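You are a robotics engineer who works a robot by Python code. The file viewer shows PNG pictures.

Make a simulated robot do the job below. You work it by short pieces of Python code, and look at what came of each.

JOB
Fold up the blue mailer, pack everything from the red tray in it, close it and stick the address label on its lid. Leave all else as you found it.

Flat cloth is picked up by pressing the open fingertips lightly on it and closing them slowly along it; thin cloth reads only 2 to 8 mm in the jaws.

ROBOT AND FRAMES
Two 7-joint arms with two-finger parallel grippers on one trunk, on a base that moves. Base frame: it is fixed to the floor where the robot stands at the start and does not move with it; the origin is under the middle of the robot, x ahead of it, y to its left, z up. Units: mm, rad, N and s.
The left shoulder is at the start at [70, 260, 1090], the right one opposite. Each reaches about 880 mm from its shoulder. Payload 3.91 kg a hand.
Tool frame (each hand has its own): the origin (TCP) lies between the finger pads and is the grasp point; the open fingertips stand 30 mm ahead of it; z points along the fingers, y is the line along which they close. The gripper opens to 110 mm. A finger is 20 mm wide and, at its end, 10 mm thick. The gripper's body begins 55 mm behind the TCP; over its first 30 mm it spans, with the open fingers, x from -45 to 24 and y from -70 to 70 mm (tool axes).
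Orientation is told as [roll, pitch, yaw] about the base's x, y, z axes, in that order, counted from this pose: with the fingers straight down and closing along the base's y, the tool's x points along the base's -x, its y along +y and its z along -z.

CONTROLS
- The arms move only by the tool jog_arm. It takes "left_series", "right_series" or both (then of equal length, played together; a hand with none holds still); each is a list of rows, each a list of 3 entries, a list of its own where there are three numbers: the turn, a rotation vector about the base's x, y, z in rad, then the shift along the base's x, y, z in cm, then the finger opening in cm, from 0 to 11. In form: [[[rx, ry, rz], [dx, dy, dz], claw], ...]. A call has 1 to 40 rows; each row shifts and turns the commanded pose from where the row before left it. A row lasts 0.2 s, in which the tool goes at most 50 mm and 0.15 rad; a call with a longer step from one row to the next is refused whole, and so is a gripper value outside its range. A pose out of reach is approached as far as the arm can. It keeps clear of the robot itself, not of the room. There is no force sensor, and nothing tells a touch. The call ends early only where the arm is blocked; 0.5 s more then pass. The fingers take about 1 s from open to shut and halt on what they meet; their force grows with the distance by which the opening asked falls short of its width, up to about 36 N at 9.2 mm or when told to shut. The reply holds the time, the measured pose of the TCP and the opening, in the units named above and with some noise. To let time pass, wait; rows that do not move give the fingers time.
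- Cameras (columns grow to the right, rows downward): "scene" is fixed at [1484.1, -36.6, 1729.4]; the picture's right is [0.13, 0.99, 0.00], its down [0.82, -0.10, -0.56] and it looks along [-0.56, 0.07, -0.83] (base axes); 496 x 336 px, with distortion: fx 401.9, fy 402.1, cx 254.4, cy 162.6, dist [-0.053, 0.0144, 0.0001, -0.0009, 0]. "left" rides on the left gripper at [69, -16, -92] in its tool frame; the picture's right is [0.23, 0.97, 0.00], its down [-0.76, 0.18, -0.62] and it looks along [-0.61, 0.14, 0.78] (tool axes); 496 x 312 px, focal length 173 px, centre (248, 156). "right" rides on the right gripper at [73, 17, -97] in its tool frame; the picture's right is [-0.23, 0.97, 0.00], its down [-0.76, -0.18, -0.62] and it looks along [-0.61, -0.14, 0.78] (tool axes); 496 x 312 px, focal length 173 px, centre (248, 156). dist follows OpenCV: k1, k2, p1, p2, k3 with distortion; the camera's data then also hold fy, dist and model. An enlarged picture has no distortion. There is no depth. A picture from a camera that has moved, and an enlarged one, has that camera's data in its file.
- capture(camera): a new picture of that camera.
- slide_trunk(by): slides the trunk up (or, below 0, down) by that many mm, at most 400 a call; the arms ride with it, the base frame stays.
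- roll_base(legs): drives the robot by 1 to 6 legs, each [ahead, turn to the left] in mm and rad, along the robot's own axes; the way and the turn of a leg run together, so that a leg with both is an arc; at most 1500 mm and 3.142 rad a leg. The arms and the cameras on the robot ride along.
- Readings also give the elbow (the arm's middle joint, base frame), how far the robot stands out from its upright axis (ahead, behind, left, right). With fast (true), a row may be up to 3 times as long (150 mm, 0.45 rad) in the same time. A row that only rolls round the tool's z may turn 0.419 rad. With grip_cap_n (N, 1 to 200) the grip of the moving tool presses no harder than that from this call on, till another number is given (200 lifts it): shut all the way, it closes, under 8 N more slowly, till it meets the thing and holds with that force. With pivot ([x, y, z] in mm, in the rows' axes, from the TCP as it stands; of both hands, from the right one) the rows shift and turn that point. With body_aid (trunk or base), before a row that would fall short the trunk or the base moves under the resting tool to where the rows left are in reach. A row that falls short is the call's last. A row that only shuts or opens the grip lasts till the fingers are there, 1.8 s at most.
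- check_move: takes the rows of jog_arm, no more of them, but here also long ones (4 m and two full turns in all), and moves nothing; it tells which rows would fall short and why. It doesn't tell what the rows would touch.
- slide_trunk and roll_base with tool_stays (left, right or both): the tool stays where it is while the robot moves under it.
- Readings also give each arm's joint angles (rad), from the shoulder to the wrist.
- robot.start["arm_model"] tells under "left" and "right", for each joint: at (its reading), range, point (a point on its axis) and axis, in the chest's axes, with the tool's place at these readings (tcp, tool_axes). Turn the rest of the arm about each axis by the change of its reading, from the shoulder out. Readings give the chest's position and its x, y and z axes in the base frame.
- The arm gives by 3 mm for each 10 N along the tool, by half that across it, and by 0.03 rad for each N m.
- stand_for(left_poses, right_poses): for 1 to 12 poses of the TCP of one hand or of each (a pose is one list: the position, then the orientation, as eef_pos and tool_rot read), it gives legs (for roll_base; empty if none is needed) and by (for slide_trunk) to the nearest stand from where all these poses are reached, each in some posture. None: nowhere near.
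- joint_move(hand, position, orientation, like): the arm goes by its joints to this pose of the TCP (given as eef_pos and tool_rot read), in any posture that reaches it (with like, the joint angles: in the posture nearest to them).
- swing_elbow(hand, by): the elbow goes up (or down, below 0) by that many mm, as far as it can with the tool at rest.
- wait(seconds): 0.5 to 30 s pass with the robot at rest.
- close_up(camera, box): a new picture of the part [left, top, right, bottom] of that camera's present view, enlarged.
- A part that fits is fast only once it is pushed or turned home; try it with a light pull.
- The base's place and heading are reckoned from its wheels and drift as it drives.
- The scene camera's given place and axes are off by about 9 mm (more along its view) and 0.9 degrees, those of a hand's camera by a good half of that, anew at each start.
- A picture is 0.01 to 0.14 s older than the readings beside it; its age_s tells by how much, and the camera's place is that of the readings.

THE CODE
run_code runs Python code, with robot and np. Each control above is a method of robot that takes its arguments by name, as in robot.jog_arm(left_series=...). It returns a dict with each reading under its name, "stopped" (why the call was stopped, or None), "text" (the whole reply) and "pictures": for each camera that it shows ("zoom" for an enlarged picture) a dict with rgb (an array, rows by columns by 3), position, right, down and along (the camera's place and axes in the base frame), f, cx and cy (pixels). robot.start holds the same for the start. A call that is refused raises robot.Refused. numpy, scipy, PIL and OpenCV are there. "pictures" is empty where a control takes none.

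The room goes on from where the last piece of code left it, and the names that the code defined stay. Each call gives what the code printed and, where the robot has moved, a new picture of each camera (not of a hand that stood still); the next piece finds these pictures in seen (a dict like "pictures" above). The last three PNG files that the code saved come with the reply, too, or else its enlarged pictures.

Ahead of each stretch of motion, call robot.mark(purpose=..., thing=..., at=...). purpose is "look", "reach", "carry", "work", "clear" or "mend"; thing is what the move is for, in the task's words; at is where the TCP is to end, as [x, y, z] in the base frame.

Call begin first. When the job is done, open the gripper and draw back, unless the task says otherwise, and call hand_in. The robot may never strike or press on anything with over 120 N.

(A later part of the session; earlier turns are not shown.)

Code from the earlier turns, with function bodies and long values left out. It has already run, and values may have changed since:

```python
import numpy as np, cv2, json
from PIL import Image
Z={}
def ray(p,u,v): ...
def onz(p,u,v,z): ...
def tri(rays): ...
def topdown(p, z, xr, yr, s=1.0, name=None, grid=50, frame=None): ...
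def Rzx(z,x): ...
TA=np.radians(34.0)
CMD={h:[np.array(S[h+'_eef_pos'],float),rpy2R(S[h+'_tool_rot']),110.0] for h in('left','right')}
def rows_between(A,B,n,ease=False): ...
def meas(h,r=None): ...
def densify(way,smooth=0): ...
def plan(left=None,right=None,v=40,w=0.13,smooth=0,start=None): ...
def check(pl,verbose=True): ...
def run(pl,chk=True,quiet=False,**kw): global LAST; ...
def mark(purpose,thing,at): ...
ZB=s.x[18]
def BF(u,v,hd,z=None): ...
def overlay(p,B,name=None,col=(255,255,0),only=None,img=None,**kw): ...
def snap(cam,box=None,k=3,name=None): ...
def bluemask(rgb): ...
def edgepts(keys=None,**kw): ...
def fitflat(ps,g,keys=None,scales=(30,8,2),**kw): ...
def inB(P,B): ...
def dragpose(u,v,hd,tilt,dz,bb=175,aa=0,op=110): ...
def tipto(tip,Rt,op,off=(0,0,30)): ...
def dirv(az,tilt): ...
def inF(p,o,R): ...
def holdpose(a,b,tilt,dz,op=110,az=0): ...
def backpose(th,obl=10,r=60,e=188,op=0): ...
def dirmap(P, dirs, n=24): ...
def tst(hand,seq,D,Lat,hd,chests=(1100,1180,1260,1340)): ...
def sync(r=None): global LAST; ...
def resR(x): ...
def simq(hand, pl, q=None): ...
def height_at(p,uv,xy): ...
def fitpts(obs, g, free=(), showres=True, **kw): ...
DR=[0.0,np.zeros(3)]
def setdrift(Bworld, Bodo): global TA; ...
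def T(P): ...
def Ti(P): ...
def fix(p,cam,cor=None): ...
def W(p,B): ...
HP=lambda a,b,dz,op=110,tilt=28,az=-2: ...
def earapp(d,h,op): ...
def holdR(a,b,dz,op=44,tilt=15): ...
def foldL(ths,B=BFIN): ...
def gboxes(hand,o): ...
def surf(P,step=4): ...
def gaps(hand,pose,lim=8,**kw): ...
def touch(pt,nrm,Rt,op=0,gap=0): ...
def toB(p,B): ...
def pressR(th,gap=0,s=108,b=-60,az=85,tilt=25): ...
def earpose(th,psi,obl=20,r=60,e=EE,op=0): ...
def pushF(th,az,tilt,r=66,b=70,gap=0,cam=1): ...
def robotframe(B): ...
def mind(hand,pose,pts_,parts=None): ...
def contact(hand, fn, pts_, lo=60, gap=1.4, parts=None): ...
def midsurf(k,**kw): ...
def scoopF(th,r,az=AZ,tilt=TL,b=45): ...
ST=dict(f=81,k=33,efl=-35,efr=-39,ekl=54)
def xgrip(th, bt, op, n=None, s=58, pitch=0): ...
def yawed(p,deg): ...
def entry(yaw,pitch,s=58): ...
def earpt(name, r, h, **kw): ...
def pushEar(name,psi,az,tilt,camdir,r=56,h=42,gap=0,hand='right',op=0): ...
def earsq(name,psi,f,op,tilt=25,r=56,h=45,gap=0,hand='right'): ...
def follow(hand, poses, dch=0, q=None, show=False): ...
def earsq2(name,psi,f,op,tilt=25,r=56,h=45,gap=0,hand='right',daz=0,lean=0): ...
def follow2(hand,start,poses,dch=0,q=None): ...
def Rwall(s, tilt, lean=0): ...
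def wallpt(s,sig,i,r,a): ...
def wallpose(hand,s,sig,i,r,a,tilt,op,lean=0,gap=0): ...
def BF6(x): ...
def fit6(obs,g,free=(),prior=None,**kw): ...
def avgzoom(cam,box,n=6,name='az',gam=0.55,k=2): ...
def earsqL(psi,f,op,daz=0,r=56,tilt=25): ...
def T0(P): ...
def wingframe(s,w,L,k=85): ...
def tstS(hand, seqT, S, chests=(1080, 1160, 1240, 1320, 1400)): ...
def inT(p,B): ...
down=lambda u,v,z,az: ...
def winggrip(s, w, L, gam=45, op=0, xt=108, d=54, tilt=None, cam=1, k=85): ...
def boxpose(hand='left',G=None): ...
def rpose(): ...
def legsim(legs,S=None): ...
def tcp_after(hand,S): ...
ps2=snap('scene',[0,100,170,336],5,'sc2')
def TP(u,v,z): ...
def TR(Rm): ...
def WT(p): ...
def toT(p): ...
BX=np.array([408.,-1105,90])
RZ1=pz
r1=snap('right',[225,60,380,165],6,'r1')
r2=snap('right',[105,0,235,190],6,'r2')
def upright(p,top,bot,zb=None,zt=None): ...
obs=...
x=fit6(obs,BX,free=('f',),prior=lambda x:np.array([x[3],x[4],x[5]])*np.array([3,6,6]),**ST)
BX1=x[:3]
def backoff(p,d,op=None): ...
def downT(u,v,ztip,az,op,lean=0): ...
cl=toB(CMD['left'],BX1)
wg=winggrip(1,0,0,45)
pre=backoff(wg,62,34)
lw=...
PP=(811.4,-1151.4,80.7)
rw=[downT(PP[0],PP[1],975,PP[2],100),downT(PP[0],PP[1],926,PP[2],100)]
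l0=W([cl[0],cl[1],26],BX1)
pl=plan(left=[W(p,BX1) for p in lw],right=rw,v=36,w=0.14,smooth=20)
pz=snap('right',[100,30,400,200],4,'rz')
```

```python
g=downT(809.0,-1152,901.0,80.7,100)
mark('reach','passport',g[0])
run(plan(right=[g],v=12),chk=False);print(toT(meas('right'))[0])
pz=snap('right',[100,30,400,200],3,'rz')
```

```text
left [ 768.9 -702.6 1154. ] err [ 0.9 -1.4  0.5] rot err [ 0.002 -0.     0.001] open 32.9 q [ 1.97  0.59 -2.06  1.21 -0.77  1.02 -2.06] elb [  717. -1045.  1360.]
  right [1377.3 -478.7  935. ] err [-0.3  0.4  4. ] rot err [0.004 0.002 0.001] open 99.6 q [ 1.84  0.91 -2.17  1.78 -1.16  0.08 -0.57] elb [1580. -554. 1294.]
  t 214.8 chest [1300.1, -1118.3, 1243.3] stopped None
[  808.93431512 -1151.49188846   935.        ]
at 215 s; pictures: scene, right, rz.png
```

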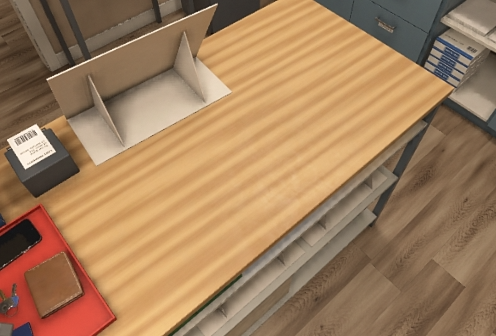

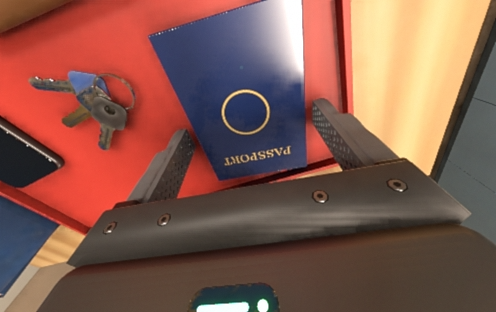

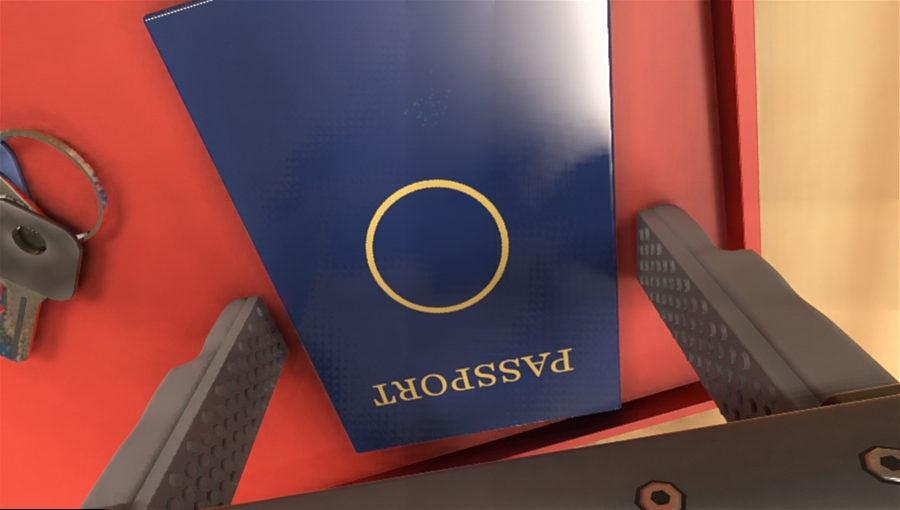

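```python
g1=downT(809.0,-1152,903.0,80.7,0)
mark('reach','passport',g1[0])
run({'right':[g1]*5},chk=False,grip_cap_n=18);print(toT(meas('right'))[0])
```

```text
left [ 768.5 -702.9 1154.4] err [ 0.5 -1.7  0.9] rot err [ 0.002 -0.     0.001] open 32.9 q [ 1.97  0.59 -2.06  1.21 -0.77  1.02 -2.06] elb [  717. -1045.  1360.]
  right [1377.3 -479.5  936.3] err [-0.3 -0.4  3.3] rot err [0.002 0.001 0.001] open 87.2 q [ 1.84  0.91 -2.17  1.79 -1.16  0.08 -0.57] elb [1581. -554. 1294.]
  t 216.2 chest [1299.7, -1118.1, 1243.1] stopped None
[  808.49351611 -1152.15949331   936.3       ]
at 216 s; pictures: scene, right
```

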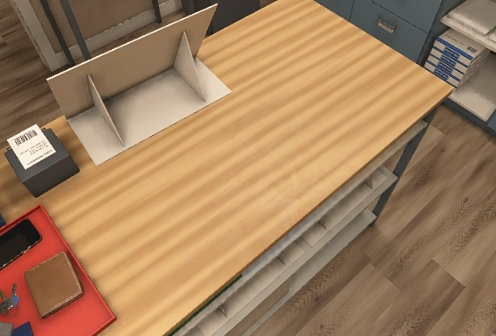

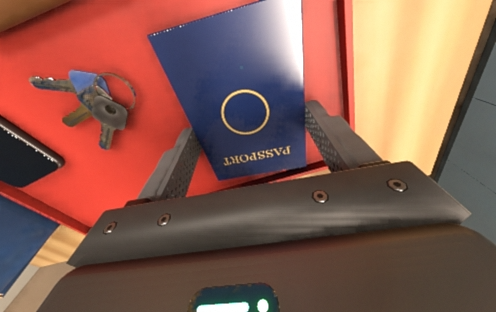

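```python
def inbox(a,b,h,az=0,op=0,lean=0): return W(tipto((a,b,h),Rzx(dirv(az,lean),dirv(az,90)),op),BX1)
way=[downT(809,-1152,935,80.7,0),downT(760,-1145,1000,84,0),inbox(-26,-120,112),inbox(-16,54,108),inbox(-14,56,88)]
pl=plan(right=way,v=42,smooth=40)
for p in pl['right']: q=toB(p,BX1);q[2]=87;print((q[0]+q[1][:,2]*30).round(0),gaps('right',q,12,**ST))
mark('carry','passport, into the blue mailer',pl['right'][-1][0])
run(pl)
pz=snap('right',[60,0,440,220],3,'rz');overlay(pz,BF(*BX1),'rz_o',**ST);None
```

```text
[ -47. -401.   20.] 
[ -45. -383.   57.] 
[ -41. -356.   86.] 
[ -38. -318.   99.] 
[ -36. -277.  102.] 
[ -33. -237.  105.] 
[ -31. -196.  107.] 
[ -28. -156.  110.] 
[ -26. -115.  111.] 
[-23. -74. 111.] 
[-21. -34. 110.] 
[-19.   7. 109.] 
[-16.  47. 103.] 
[-14.  56.  88.] 
  left [ 768.3 -702.6 1153.4] err [ 0.3 -1.4 -0.1] rot err [-0.     0.001 -0.   ] open 32.9 q [ 1.98  0.59 -2.06  1.21 -0.77  1.03 -2.06] elb [  718. -1046.  1359.]
  right [ 975.7 -703.5 1021.4] err [-0.7 -0.8  0.5] rot err [ 0.001 -0.    -0.006] open 87.2 q [ 1.89 -0.17 -1.96  1.34 -1.21  0.4  -0.04] elb [1208. -676. 1345.]
  t 219.4 chest [1299.2, -1116.1, 1239.8] stopped None
at 219 s; pictures: scene, right, rz.png, rz_o.png
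```

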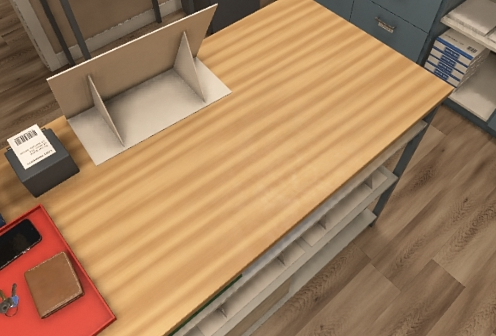

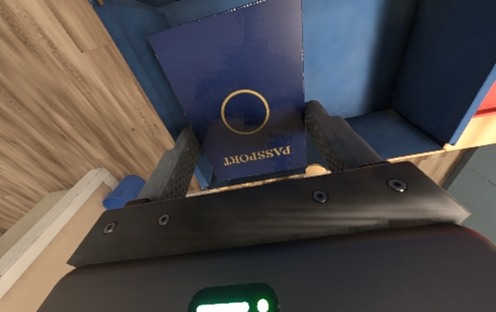

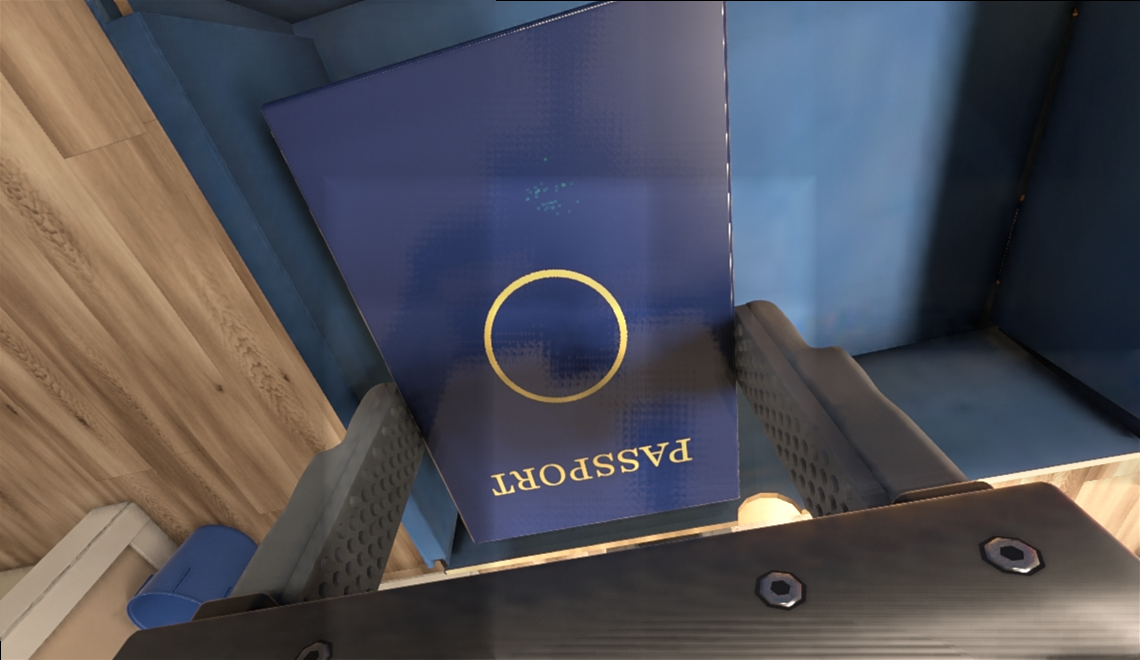

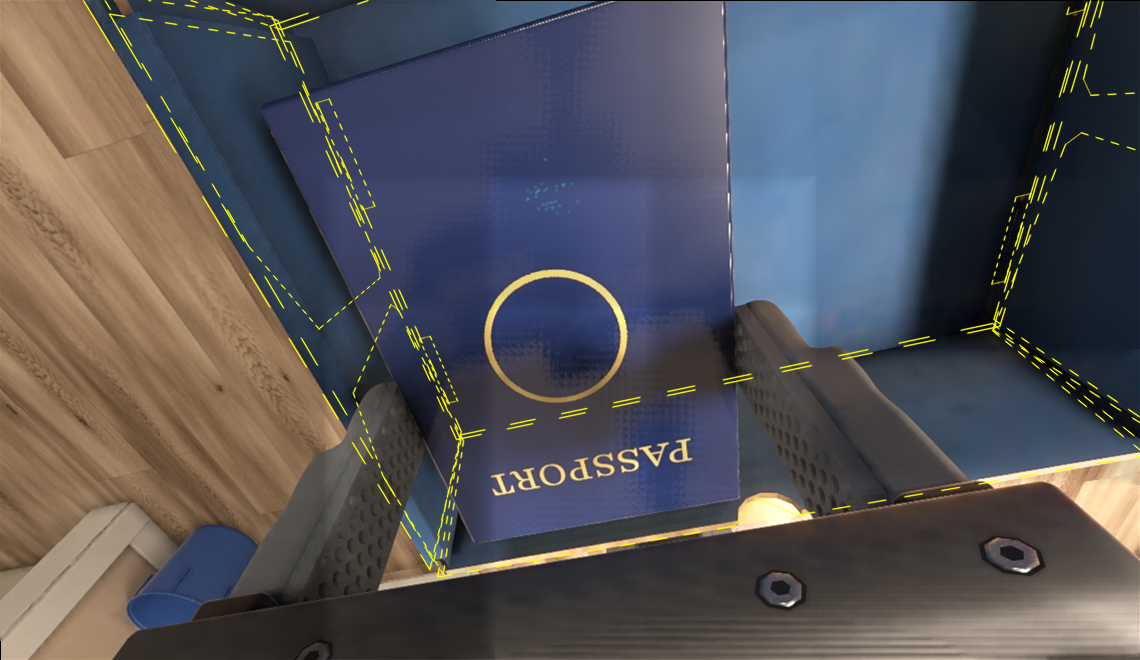

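```python
for uv in[(148,15),(328,332),(452,545),(103,32),(340,447)]: print(inB(onz(pz,*uv,ZB+84),BX1).round(1))
for uv in[(290,24),(995,327),(1075,10)]: print(inB(onz(pz,*uv,ZB),BX1).round(1))
print(toB(meas('right'),BX1)[0])
```

```text
[ 76.9 113.2  84. ]
[ 12.6 112.4  84. ]
[-71.2 110.3  84. ]
[ 76.8 123.1  84. ]
[-22.  127.6  84. ]
[ 79.9 119.1   0. ]
[ -81.1 -123.8    0. ]
[  26.9 -119.3    0. ]
[-14.28567056  56.96790026 118.51859121]
at 219 s; pictures: none, as the robot has not moved
```

```python
a1=avgzoom('right',[80,0,170,57],name='a1',gam=0.7);a2=avgzoom('right',[180,155,240,200],name='a2',gam=0.7)
lz=snap('left',[220,0,350,150],7,'lz');overlay(lz,BF(*BX1),'lz',**ST);None
```

```text
at 219 s; pictures: a1.png, a2.png, lz.png
```

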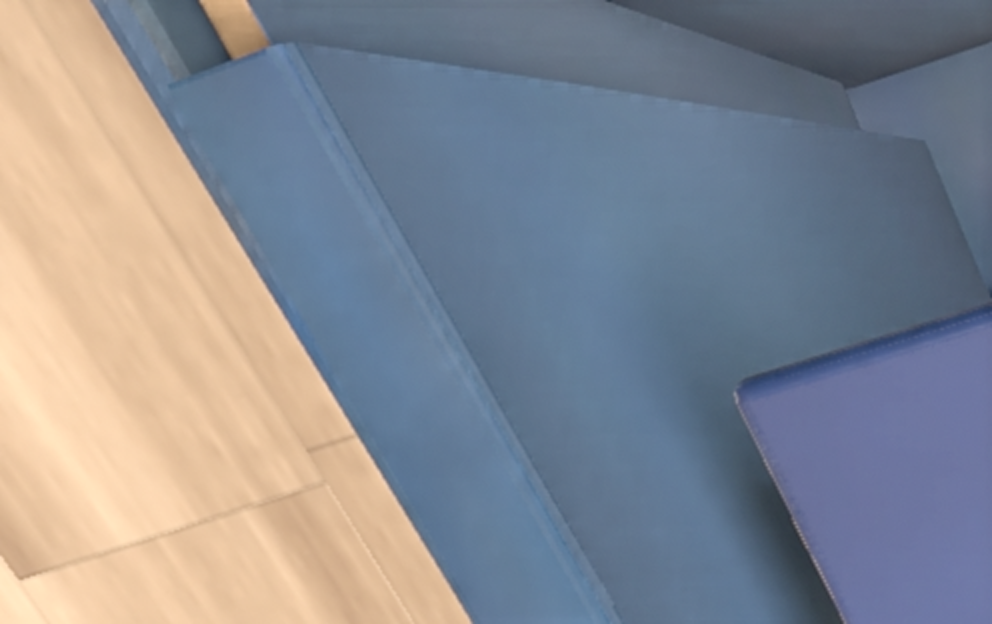

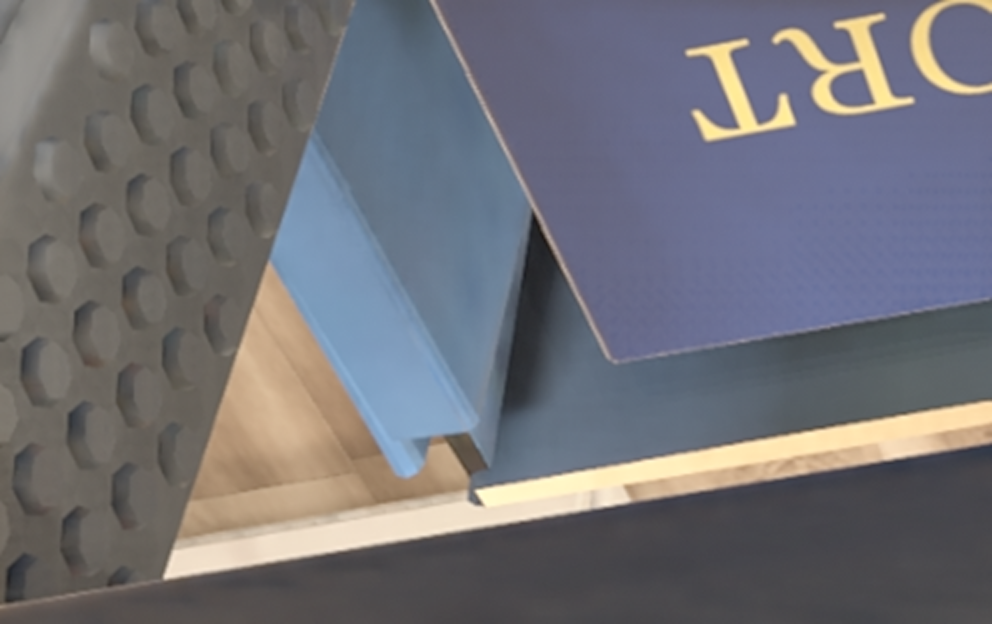

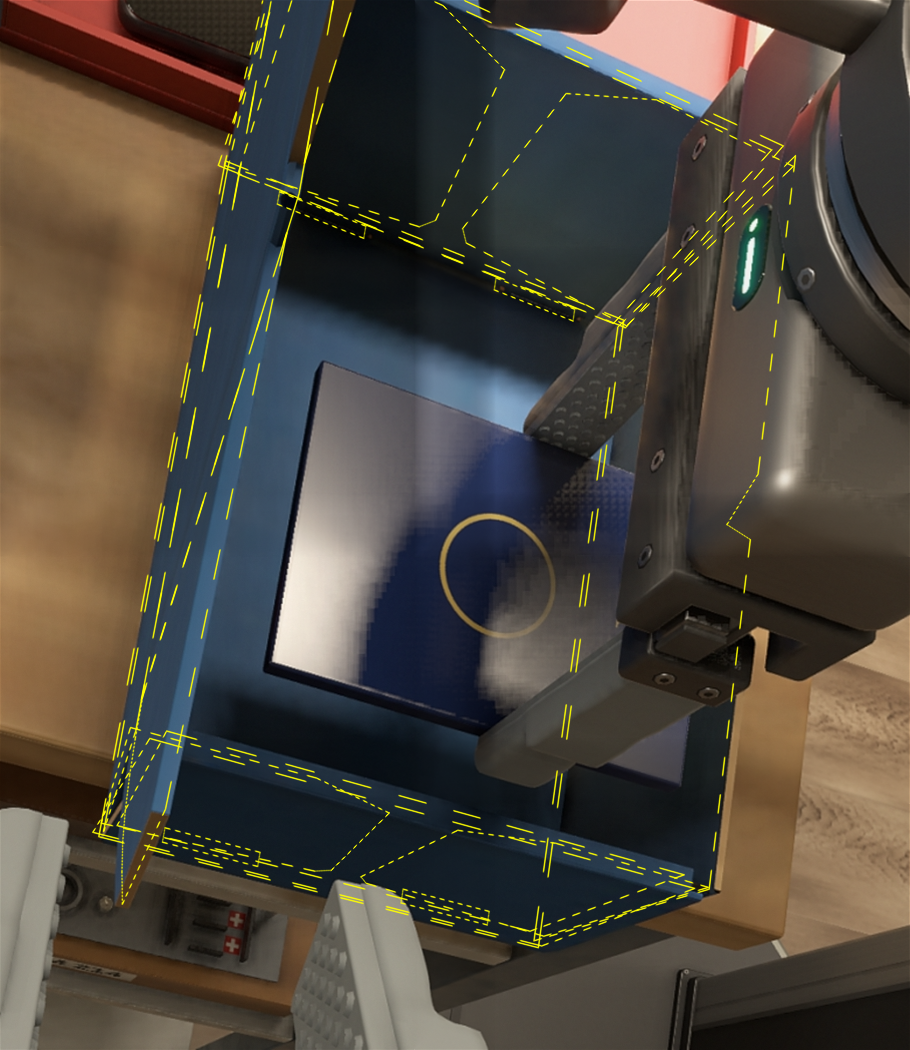

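```python
pl=plan(right=[inbox(-14,52.5,70),inbox(-14,52.5,3.0)],v=28)
mark('carry','passport, into the blue mailer',pl['right'][-1][0])
run(pl,chk=False,quiet=True);print(toB(meas('right'),BX1)[0])
o1=inbox(-14,52.5,3.0,op=94)
mark('clear','passport',o1[0])
run({'right':[o1]},chk=False,quiet=True)
PH=(600.8,-1076,86.6)
way=[inbox(-15,51,60,op=94),inbox(-22,35,112,op=92),inbox(-22,-150,112,op=84),downT(PH[0]+4,PH[1]-22,985,PH[2],80),downT(PH[0]+2,PH[1]-4,945,PH[2],79),downT(PH[0],PH[1],926,PH[2],79)]
pl=plan(right=way,v=42,smooth=24)
for p in pl['right']: q=toB(p,BX1);print((q[0]+q[1][:,2]*30).round(0),gaps('right',q,10,**ST))
check(pl)
```

```text
[-13.31442522  52.98083587  30.81859121]
[-14.  52.  24.] cam/lid 8, fin-/efl 9, fin-/il 8
[-16.  49.  64.] 
[-21.  35. 102.] 
[-22.  -4. 112.] 
[-22. -45. 112.] 
[-22. -86. 112.] 
[ -22. -127.  112.] 
[ -13. -165.  102.] 
[   6. -193.   80.] 
[  23. -196.   43.] 
[  28. -194.   23.] cam/wr 10
check(11 rows): every row is in reach
at 222 s; pictures: scene, right
```

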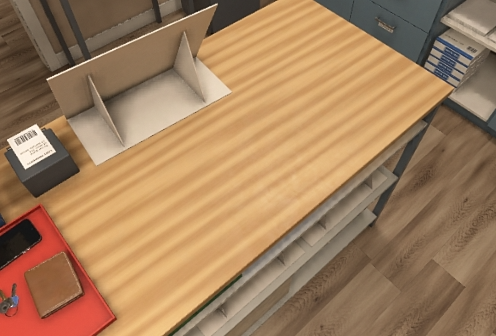

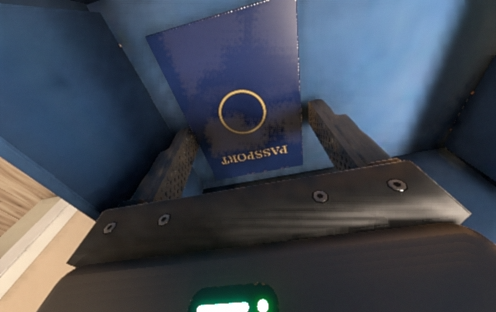

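```python
mark('reach','phone',pl['right'][-1][0])
run(pl,chk=False)
pz=snap('right',[100,0,400,200],4,'rz')
topdown(pz,912,(535,660),(-1140,-1000),s=6,name='td',grid=10,frame=(DR[1][:2],TA));print(toT(meas('right'))[0])
lz=snap('left',[130,0,350,150],4,'lz')
```

```text
left [ 769.8 -701.5 1154.5] err [ 1.8 -0.3  1. ] rot err [0.001 0.001 0.001] open 32.9 q [ 1.98  0.59 -2.06  1.21 -0.77  1.03 -2.06] elb [  718. -1046.  1359.]
  right [1159.8 -529.5  955.1] err [-2.2  0.9 -0.9] rot err [-0.001  0.002  0.003] open 79.5 q [ 1.82  0.37 -2.12  1.58 -1.11  0.23 -0.33] elb [1383. -560. 1316.]
  t 225.0 chest [1299.0, -1117.9, 1239.6] stopped None
[  599.43850991 -1074.04256567   955.1       ]
at 225 s; pictures: scene, right, rz.png, td.png, lz.png
```

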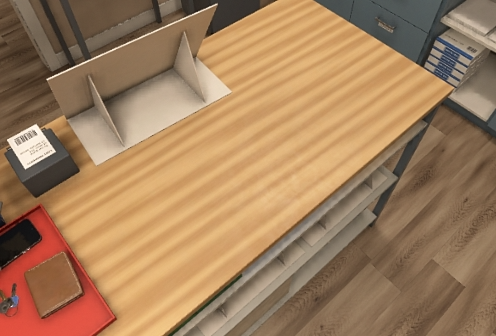

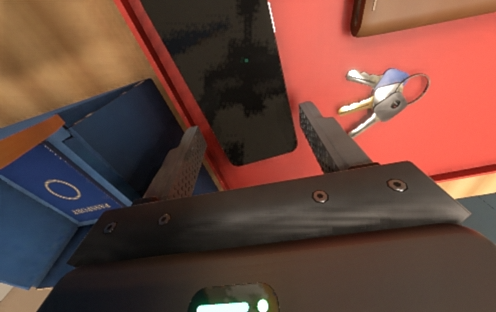

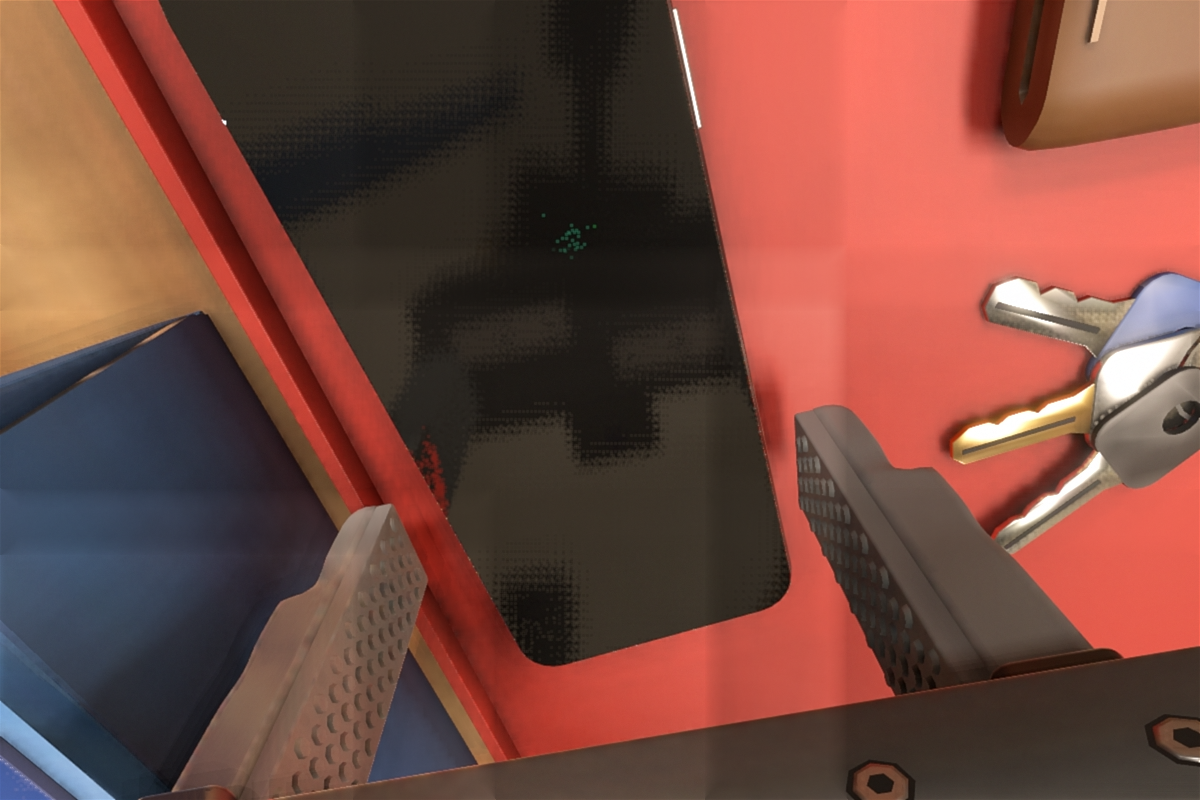

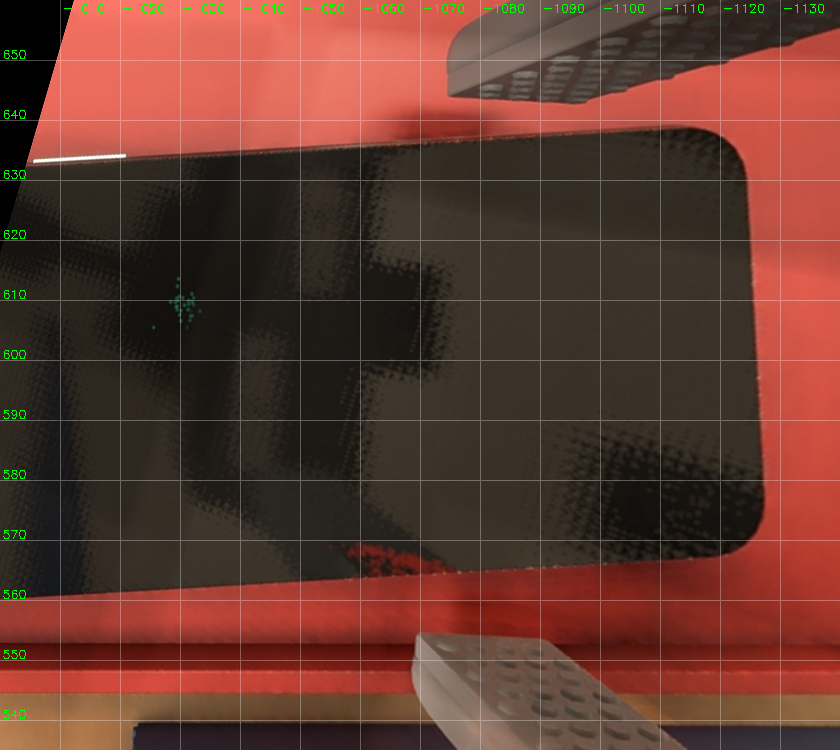

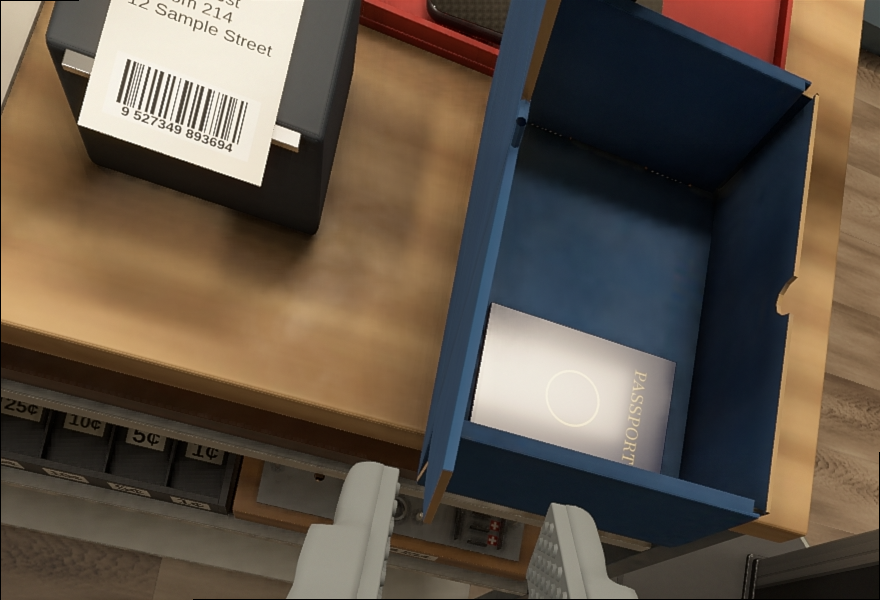

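```python
g=downT(602.6,-1080,904.0,93.5,79)
for p in [g,downT(602.6,-1080,915,92,79),downT(606,-1088,925,90,72),downT(612,-1105,945,86,72),downT(612,-1135,975,86,72)]: print(gaps('right',toB(p,BX1),14,**ST))
```

```text
rail/sr 13, cam/wr 4, stalk/wr 6
cam/wr 5, stalk/wr 7
cam/wr 11
at 225 s; pictures: none, as the robot has not moved
```

```python
mark('reach','phone',g[0])
run(plan(right=[downT(602.6,-1079,920,93.5,79),g],v=12),chk=False,quiet=True);print(toT(meas('right'))[0])
run({'right':[[g[0],g[1],0]]},chk=False,grip_cap_n=26);print(toT(meas('right'))[0])
```

```text
[  601.7927443  -1079.55142948   935.5       ]
  left [ 769.4 -701.7 1154.3] err [ 1.4 -0.5  0.8] rot err [ 0.002 -0.     0.001] open 32.9 q [ 1.98  0.59 -2.06  1.21 -0.77  1.03 -2.06] elb [  718. -1046.  1360.]
  right [1164.5 -532.8  935.5] err [-1.2 -0.1  1.5] rot err [ 0.001 -0.     0.   ] open 72.5 q [ 1.79  0.37 -2.14  1.58 -1.08  0.2  -0.44] elb [1378. -555. 1304.]
  t 227.7 chest [1298.7, -1118.1, 1239.6] stopped None
[  601.54239248 -1079.38612985   935.5       ]
at 228 s; pictures: scene, right
```

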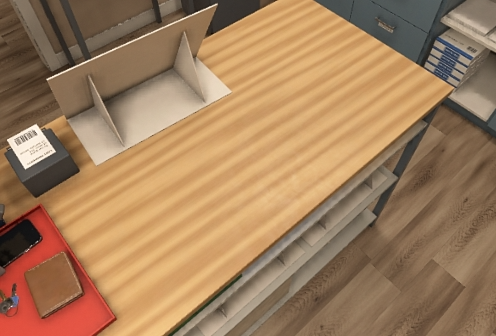

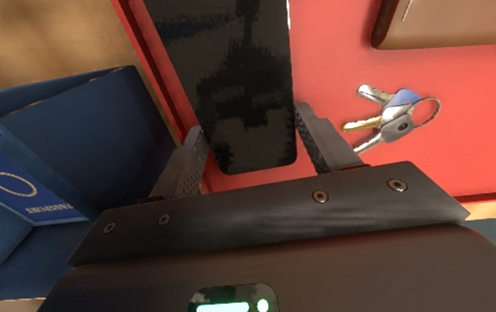

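```python
way=[downT(605,-1082,918,92.5,0),downT(612,-1108,948,89,0),downT(606,-1140,1005,89,0),inbox(-36,-110,112),inbox(-31,46,108),inbox(-29,51,92)]
pl=plan(right=way,v=38,smooth=24)
for p in pl['right']: q=toB(p,BX1);q[2]=72;print((q[0]+q[1][:,2]*30).round(0),gaps('right',q,12,**ST))
mark('carry','phone, into the blue mailer',pl['right'][-1][0])
run(pl)
pz=snap('right',[60,0,440,220],2,'rz');lz=snap('left',[220,0,350,150],6,'lz');print(toB(meas('right'),BX1)[0])
```

```text
[  18. -199.   18.] cam/wr 8
[  -4. -204.   47.] 
[ -23. -202.   79.] 
[ -36. -181.  104.] 
[ -36. -144.  108.] 
[ -36. -108.  111.] 
[-35. -71. 111.] 
[-34. -34. 110.] 
[-32.   3. 109.] 
[-31.  40. 105.] 
[-29.  51.  92.] 
  left [ 769.7 -701.3 1154.4] err [ 1.7 -0.1  0.9] rot err [0.001 0.001 0.001] open 32.9 q [ 1.98  0.59 -2.06  1.21 -0.77  1.03 -2.06] elb [  716. -1045.  1360.]
  right [ 991.  -711.2 1027.5] err [2.2 1.3 2.6] rot err [-0.001 -0.001 -0.007] open 72.5 q [ 1.91 -0.14 -1.94  1.44 -1.2   0.39  0.01] elb [1218. -665. 1353.]
  t 230.6 chest [1299.4, -1117.8, 1239.7] stopped None
[-29.11910175  48.40347857 124.61859121]
at 231 s; pictures: scene, right, rz.png, lz.png
```

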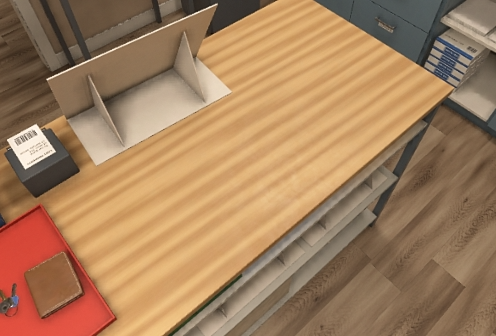

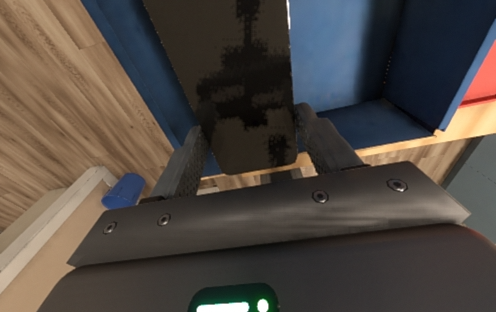

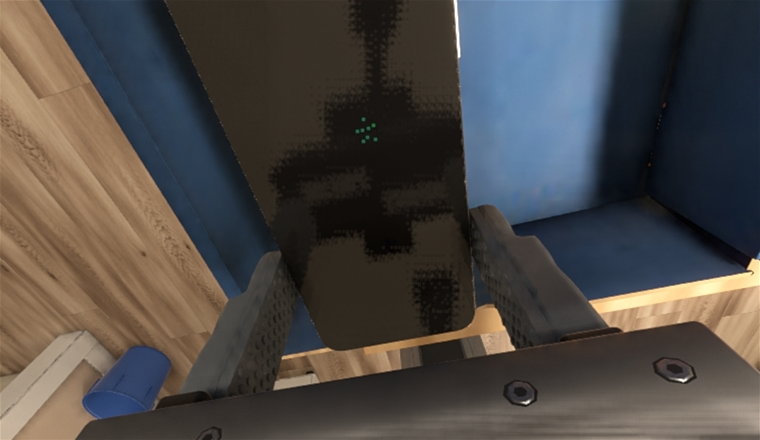

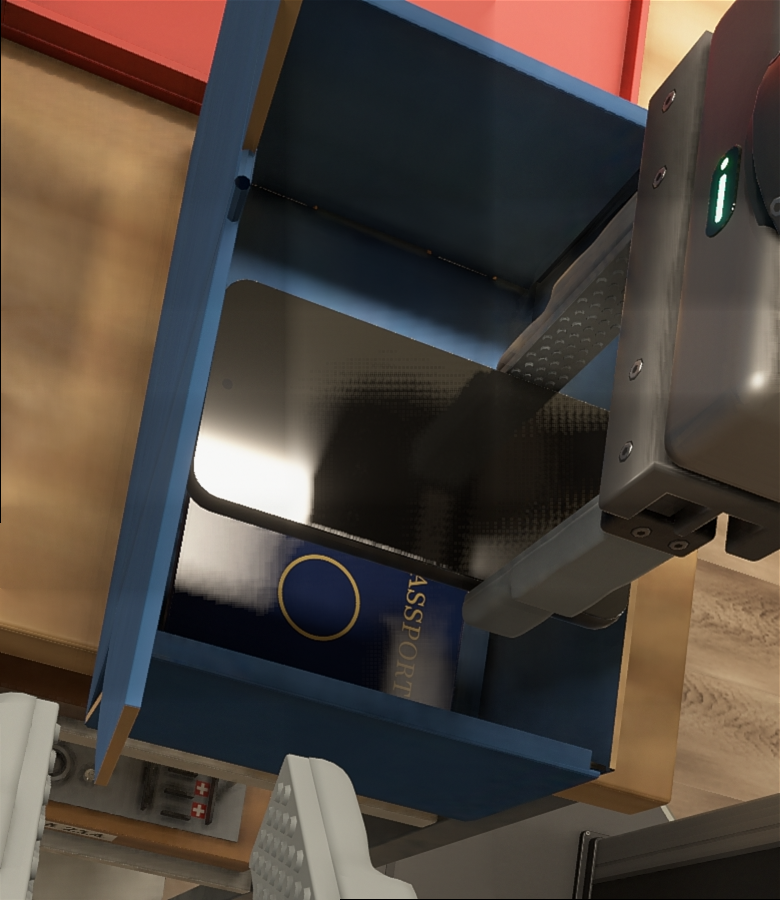

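```python
zt=meas('right')[0][2]-30+6
print('near end',inB(onz(pz,400,343,zt),BX1).round(1),'far end (left cam)',inB(onz(lz,197,440,zt),BX1).round(1),inB(onz(lz,226,295,zt),BX1).round(1),'near (left cam)',inB(onz(lz,628,605,zt),BX1).round(1))
print('front crease',inB(onz(pz,560,213,ZB),BX1).round(1),inB(onz(pz,645,196,ZB),BX1).round(1),'left cam',inB(onz(lz,484,700,ZB),BX1).round(1),inB(onz(lz,533,292,ZB),BX1).round(1))
print('passport',inB(onz(lz,187,500,ZB+5),BX1).round(1),inB(onz(lz,455,690,ZB+5),BX1).round(1))
```

```text
near end [-73.2  49.7 100.6] far end (left cam) [ 76.   68.8 100.6] [ 75.   20.6 100.6] near (left cam) [-75.6  77.1 100.6]
front crease [-78.9 -64.3   0. ] [ -80.1 -116.9    0. ] left cam [-84.5  75.5   0. ] [ -81.7 -116.8    0. ]
passport [57.8 31.4  5. ] [-67.8  77.1   5. ]
at 231 s; pictures: none, as the robot has not moved
```

```python
pl=plan(right=[inbox(-29.5,53,70),inbox(-29.5,54,8.5)],v=26)
mark('carry','phone, into the blue mailer',pl['right'][-1][0])
run(pl,chk=False,quiet=True);print(toB(meas('right'),BX1)[0])
o1=inbox(-29.5,54,8.5,op=84)
mark('clear','phone',o1[0])
run({'right':[o1]},chk=False,quiet=True)
WL=(762,-1002,-7)
way=[inbox(-29.5,52,65,op=84),inbox(-30,30,112,az=-4,op=86),inbox(-22,-150,112,az=-45,op=94),downT(WL[0]-25,WL[1]-25,985,0,98),downT(WL[0],WL[1],955,WL[2],98),downT(WL[0],WL[1],932,WL[2],98)]
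pl=plan(right=way,v=42,w=0.14,smooth=24)
for p in pl['right']: q=toB(p,BX1);print((q[0]+q[1][:,2]*30).round(0),gaps('right',q,14,**ST))
check(pl);simq('right',pl)
```

```text
[-29.00041607  55.14409528  39.81859121]
[-30.  53.  29.] fin-/efl 12, fin-/il 12
[-30.  48.  70.] 
[-30.  28. 105.] 
[-29.  -3. 112.] 
[-27. -38. 112.] 
[-25. -73. 112.] 
[ -24. -107.  112.] 
[ -21. -142.  112.] 
[  -8. -175.  108.] 
[   9. -206.  103.] 
[  27. -238.   97.] 
[  44. -270.   92.] 
[  62. -301.   87.] 
[  80. -331.   77.] 
[ 100. -352.   49.] 
[ 103. -355.   29.] 
check(16 rows): every row is in reach
right end q [ 1.73  0.5  -2.07  1.03 -1.27  0.33  0.67] elbow [1423. -544. 1280.] worst err 0.0
at 233 s; pictures: scene, right
```

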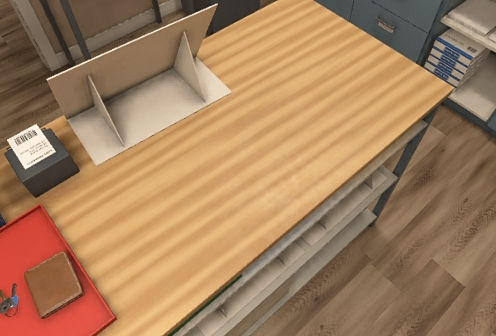

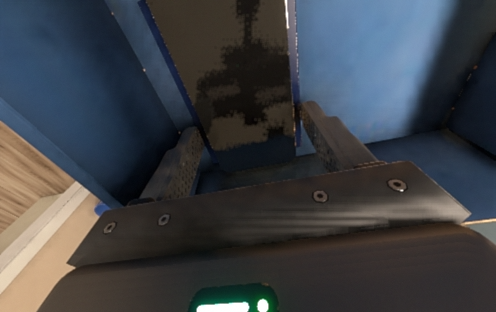

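```python
mark('reach','wallet',pl['right'][-1][0])
run(pl,chk=False)
pz=snap('right',[40,0,440,200],3,'rz')
topdown(pz,916,(660,830),(-1130,-920),s=4,name='td',grid=10,frame=(DR[1][:2],TA));print(toT(meas('right'))[0])
```

```text
left [ 769.4 -701.1 1154. ] err [1.4 0.1 0.5] rot err [ 0.    -0.     0.001] open 32.9 q [ 1.98  0.59 -2.06  1.21 -0.77  1.03 -2.06] elb [  716. -1045.  1360.]
  right [1253.5 -377.8  961.6] err [-2.3  2.  -0.4] rot err [ 0.001 -0.003 -0.001] open 98.2 q [ 1.76  0.48 -2.15  1.05 -1.22  0.38  0.7 ] elb [1419. -546. 1287.]
  t 237.1 chest [1299.0, -1117.6, 1239.2] stopped None
[ 761.2182399  -999.07658028  961.6       ]
at 237 s; pictures: scene, right, rz.png, td.png
```

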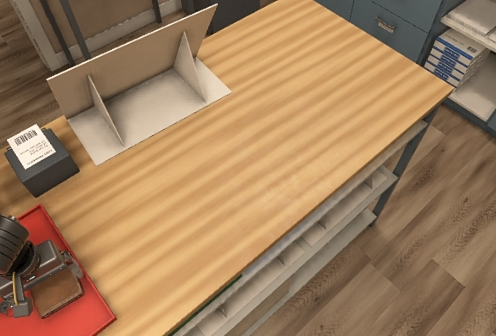

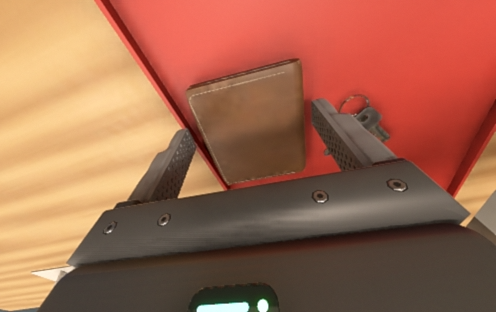

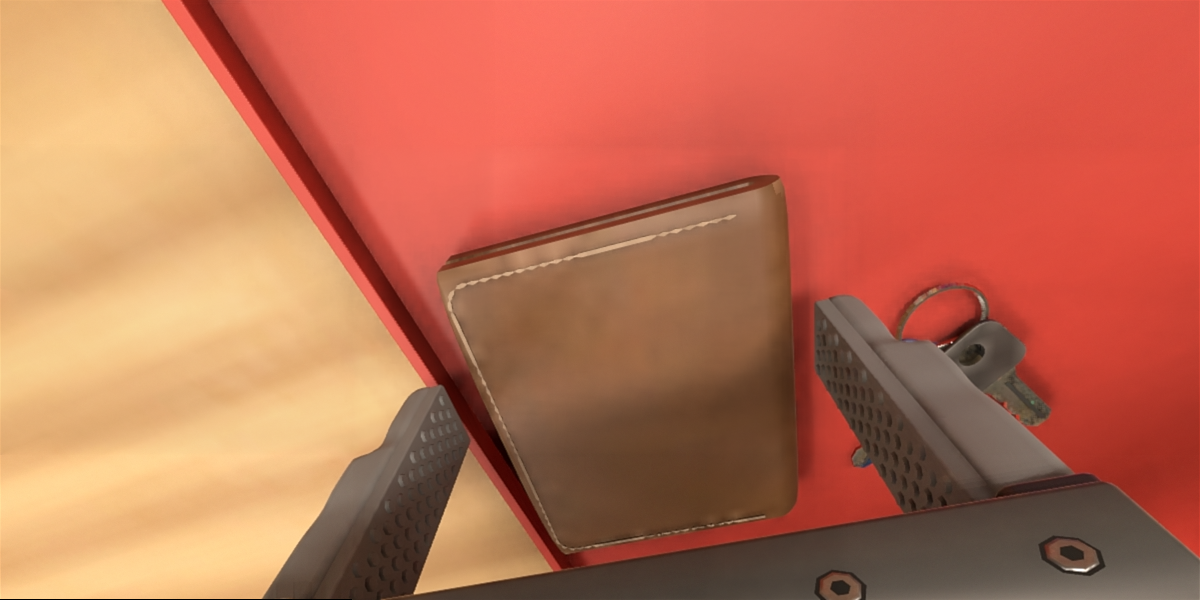

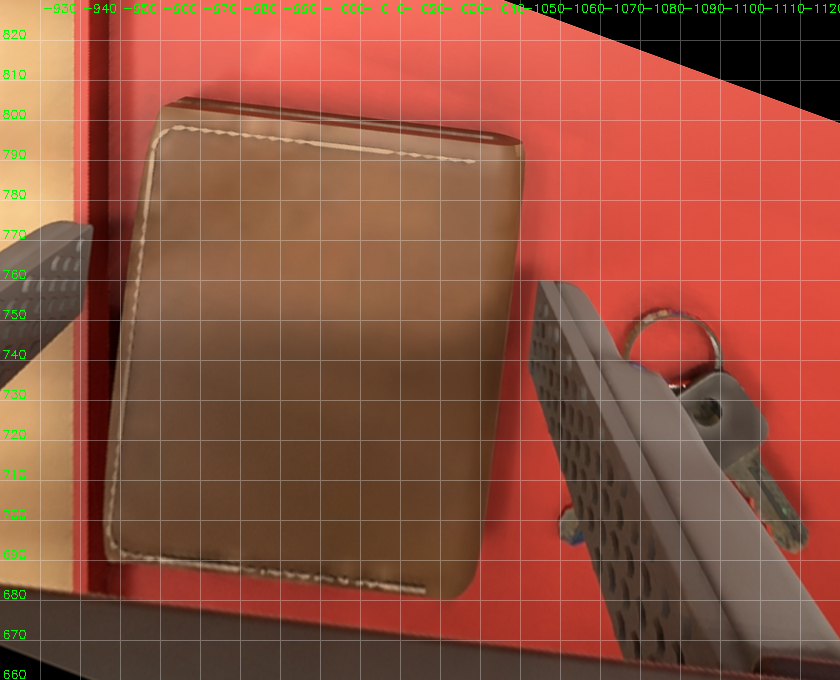

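```python
for n,a,b in [('stitch right',(934,153),(735,216)),('stitch left',(706,183),(765,517))]:
    P,e=tri([ray(RZ1,*a),ray(pz,*b)]);print(n,T(P).round(1),np.round(e,1))
P,e=tri([ray(r1,262,275),ray(pz,968,356)]);print('key hole',T(P).round(1),e)
print('cam',T(pz['position']))
for z in(912,916,920): print(z,[T(onz(pz,*uv,z))[:2].round(1) for uv in[(438,272),(447,310),(466,365),(500,443),(786,200),(792,290),(797,400)]])
print('rim',[T(onz(pz,*uv,913))[:2].round(1) for uv in[(180,0),(440,383)]])
az1=avgzoom('right',[175,45,315,135],name='a1',gam=0.8)
```

```text
stitch right [  790.9 -1036.9   921.6] [1. 1.]
stitch left [  688.6 -1025.1   922.6] [0.9 0.9]
key hole [  723.5 -1097.8   911.4] [np.float64(0.5138026108241858), np.float64(0.5138026108244301)]
cam [  829.81839747 -1021.83440318  1057.68339409]
912 [array([ 802.7, -959.2]), array([ 792.5, -955.6]), array([ 775.4, -951.6]), array([ 745.4, -947.1]), array([  787.5, -1052.1]), array([  763.7, -1050. ]), array([  726.7, -1045.9])]
916 [array([ 803.4, -960.9]), array([ 793.6, -957.5]), array([ 776.9, -953.6]), array([ 747.7, -949.1]), array([  788.7, -1051.2]), array([  765.5, -1049.2]), array([  729.6, -1045.3])]
920 [array([ 804.2, -962.6]), array([ 794.6, -959.3]), array([ 778.4, -955.5]), array([ 750. , -951.2]), array([  789.9, -1050.4]), array([  767.4, -1048.4]), array([  732.4, -1044.6])]
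rim [array([ 868.7, -940.4]), array([ 773.1, -941.2])]
at 237 s; pictures: a1.png
```

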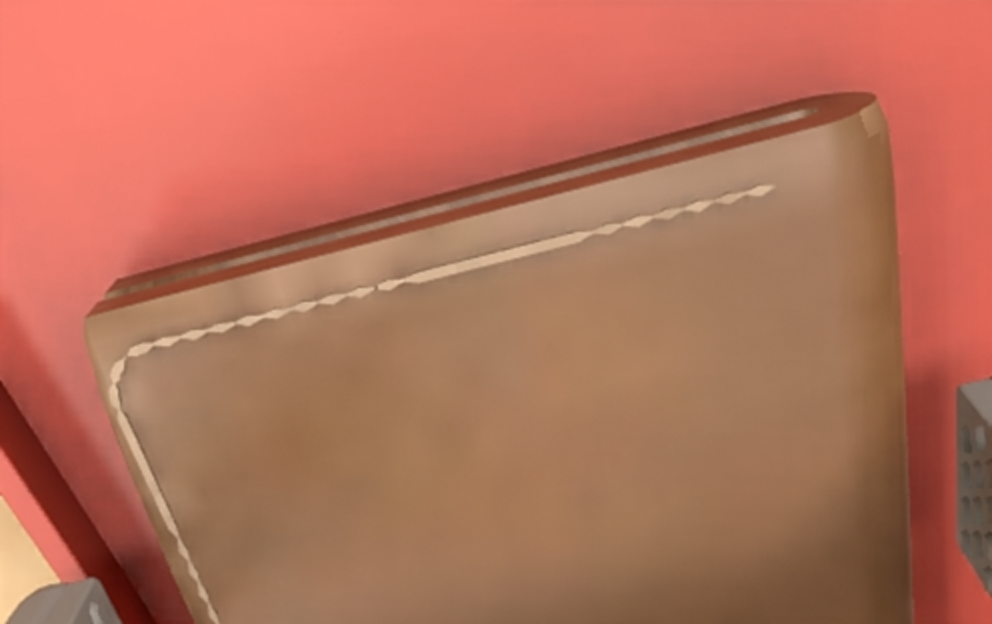

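```python
g=downT(762.5,-1003.5,914.0,-7,105)
mark('reach','wallet',g[0])
run({'right':[downT(762.5,-1003.5,931,-7,105),downT(762.5,-1003.5,928,-7,105),downT(762.5,-1003.5,920,-7,105),g]},chk=False,quiet=True);print(toT(meas('right'))[0],meas('right')[2])
run({'right':[[g[0],g[1],0]]},chk=False,grip_cap_n=24);print(toT(meas('right'))[0])
```

```text
[  762.98031213 -1002.39698711   946.4       ] 105.3
  left [ 769.7 -701.4 1154.3] err [ 1.7 -0.2  0.8] rot err [-0.003  0.002 -0.001] open 32.9 q [ 1.98  0.59 -2.06  1.21 -0.77  1.03 -2.06] elb [  716. -1045.  1360.]
  right [1257.  -379.8  946.1] err [-0.   1.   2.1] rot err [ 0.    -0.003  0.001] open 88.5 q [ 1.73  0.49 -2.15  1.05 -1.2   0.36  0.71] elb [1421. -546. 1277.]
  t 239.5 chest [1299.4, -1117.9, 1239.2] stopped None
[  763.03701359 -1002.67408807   946.1       ]
at 239 s; pictures: scene, right
```

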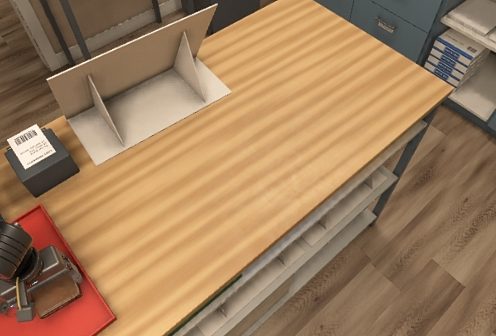

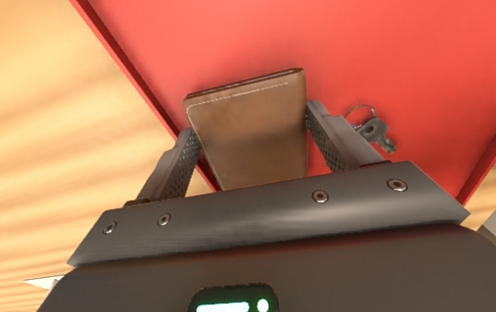

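```python
a1=avgzoom('right',[165,50,345,200],name='a1',gam=0.7);s1=snap('scene',[0,250,110,336],8,'s1')
pz=snap('right',[40,0,440,200],3,'rz')
for n,uv in [('stitch right',None)]: pass
topdown(pz,921.6,(660,830),(-1130,-920),s=4,name='td',grid=10,frame=(DR[1][:2],TA));Image.fromarray(Z['s1']['rgb']).save('s1.png');a1=avgzoom('right',[165,50,345,200],name='a1',gam=0.7)
```

```text
at 239 s; pictures: td.png, s1.png, a1.png
```

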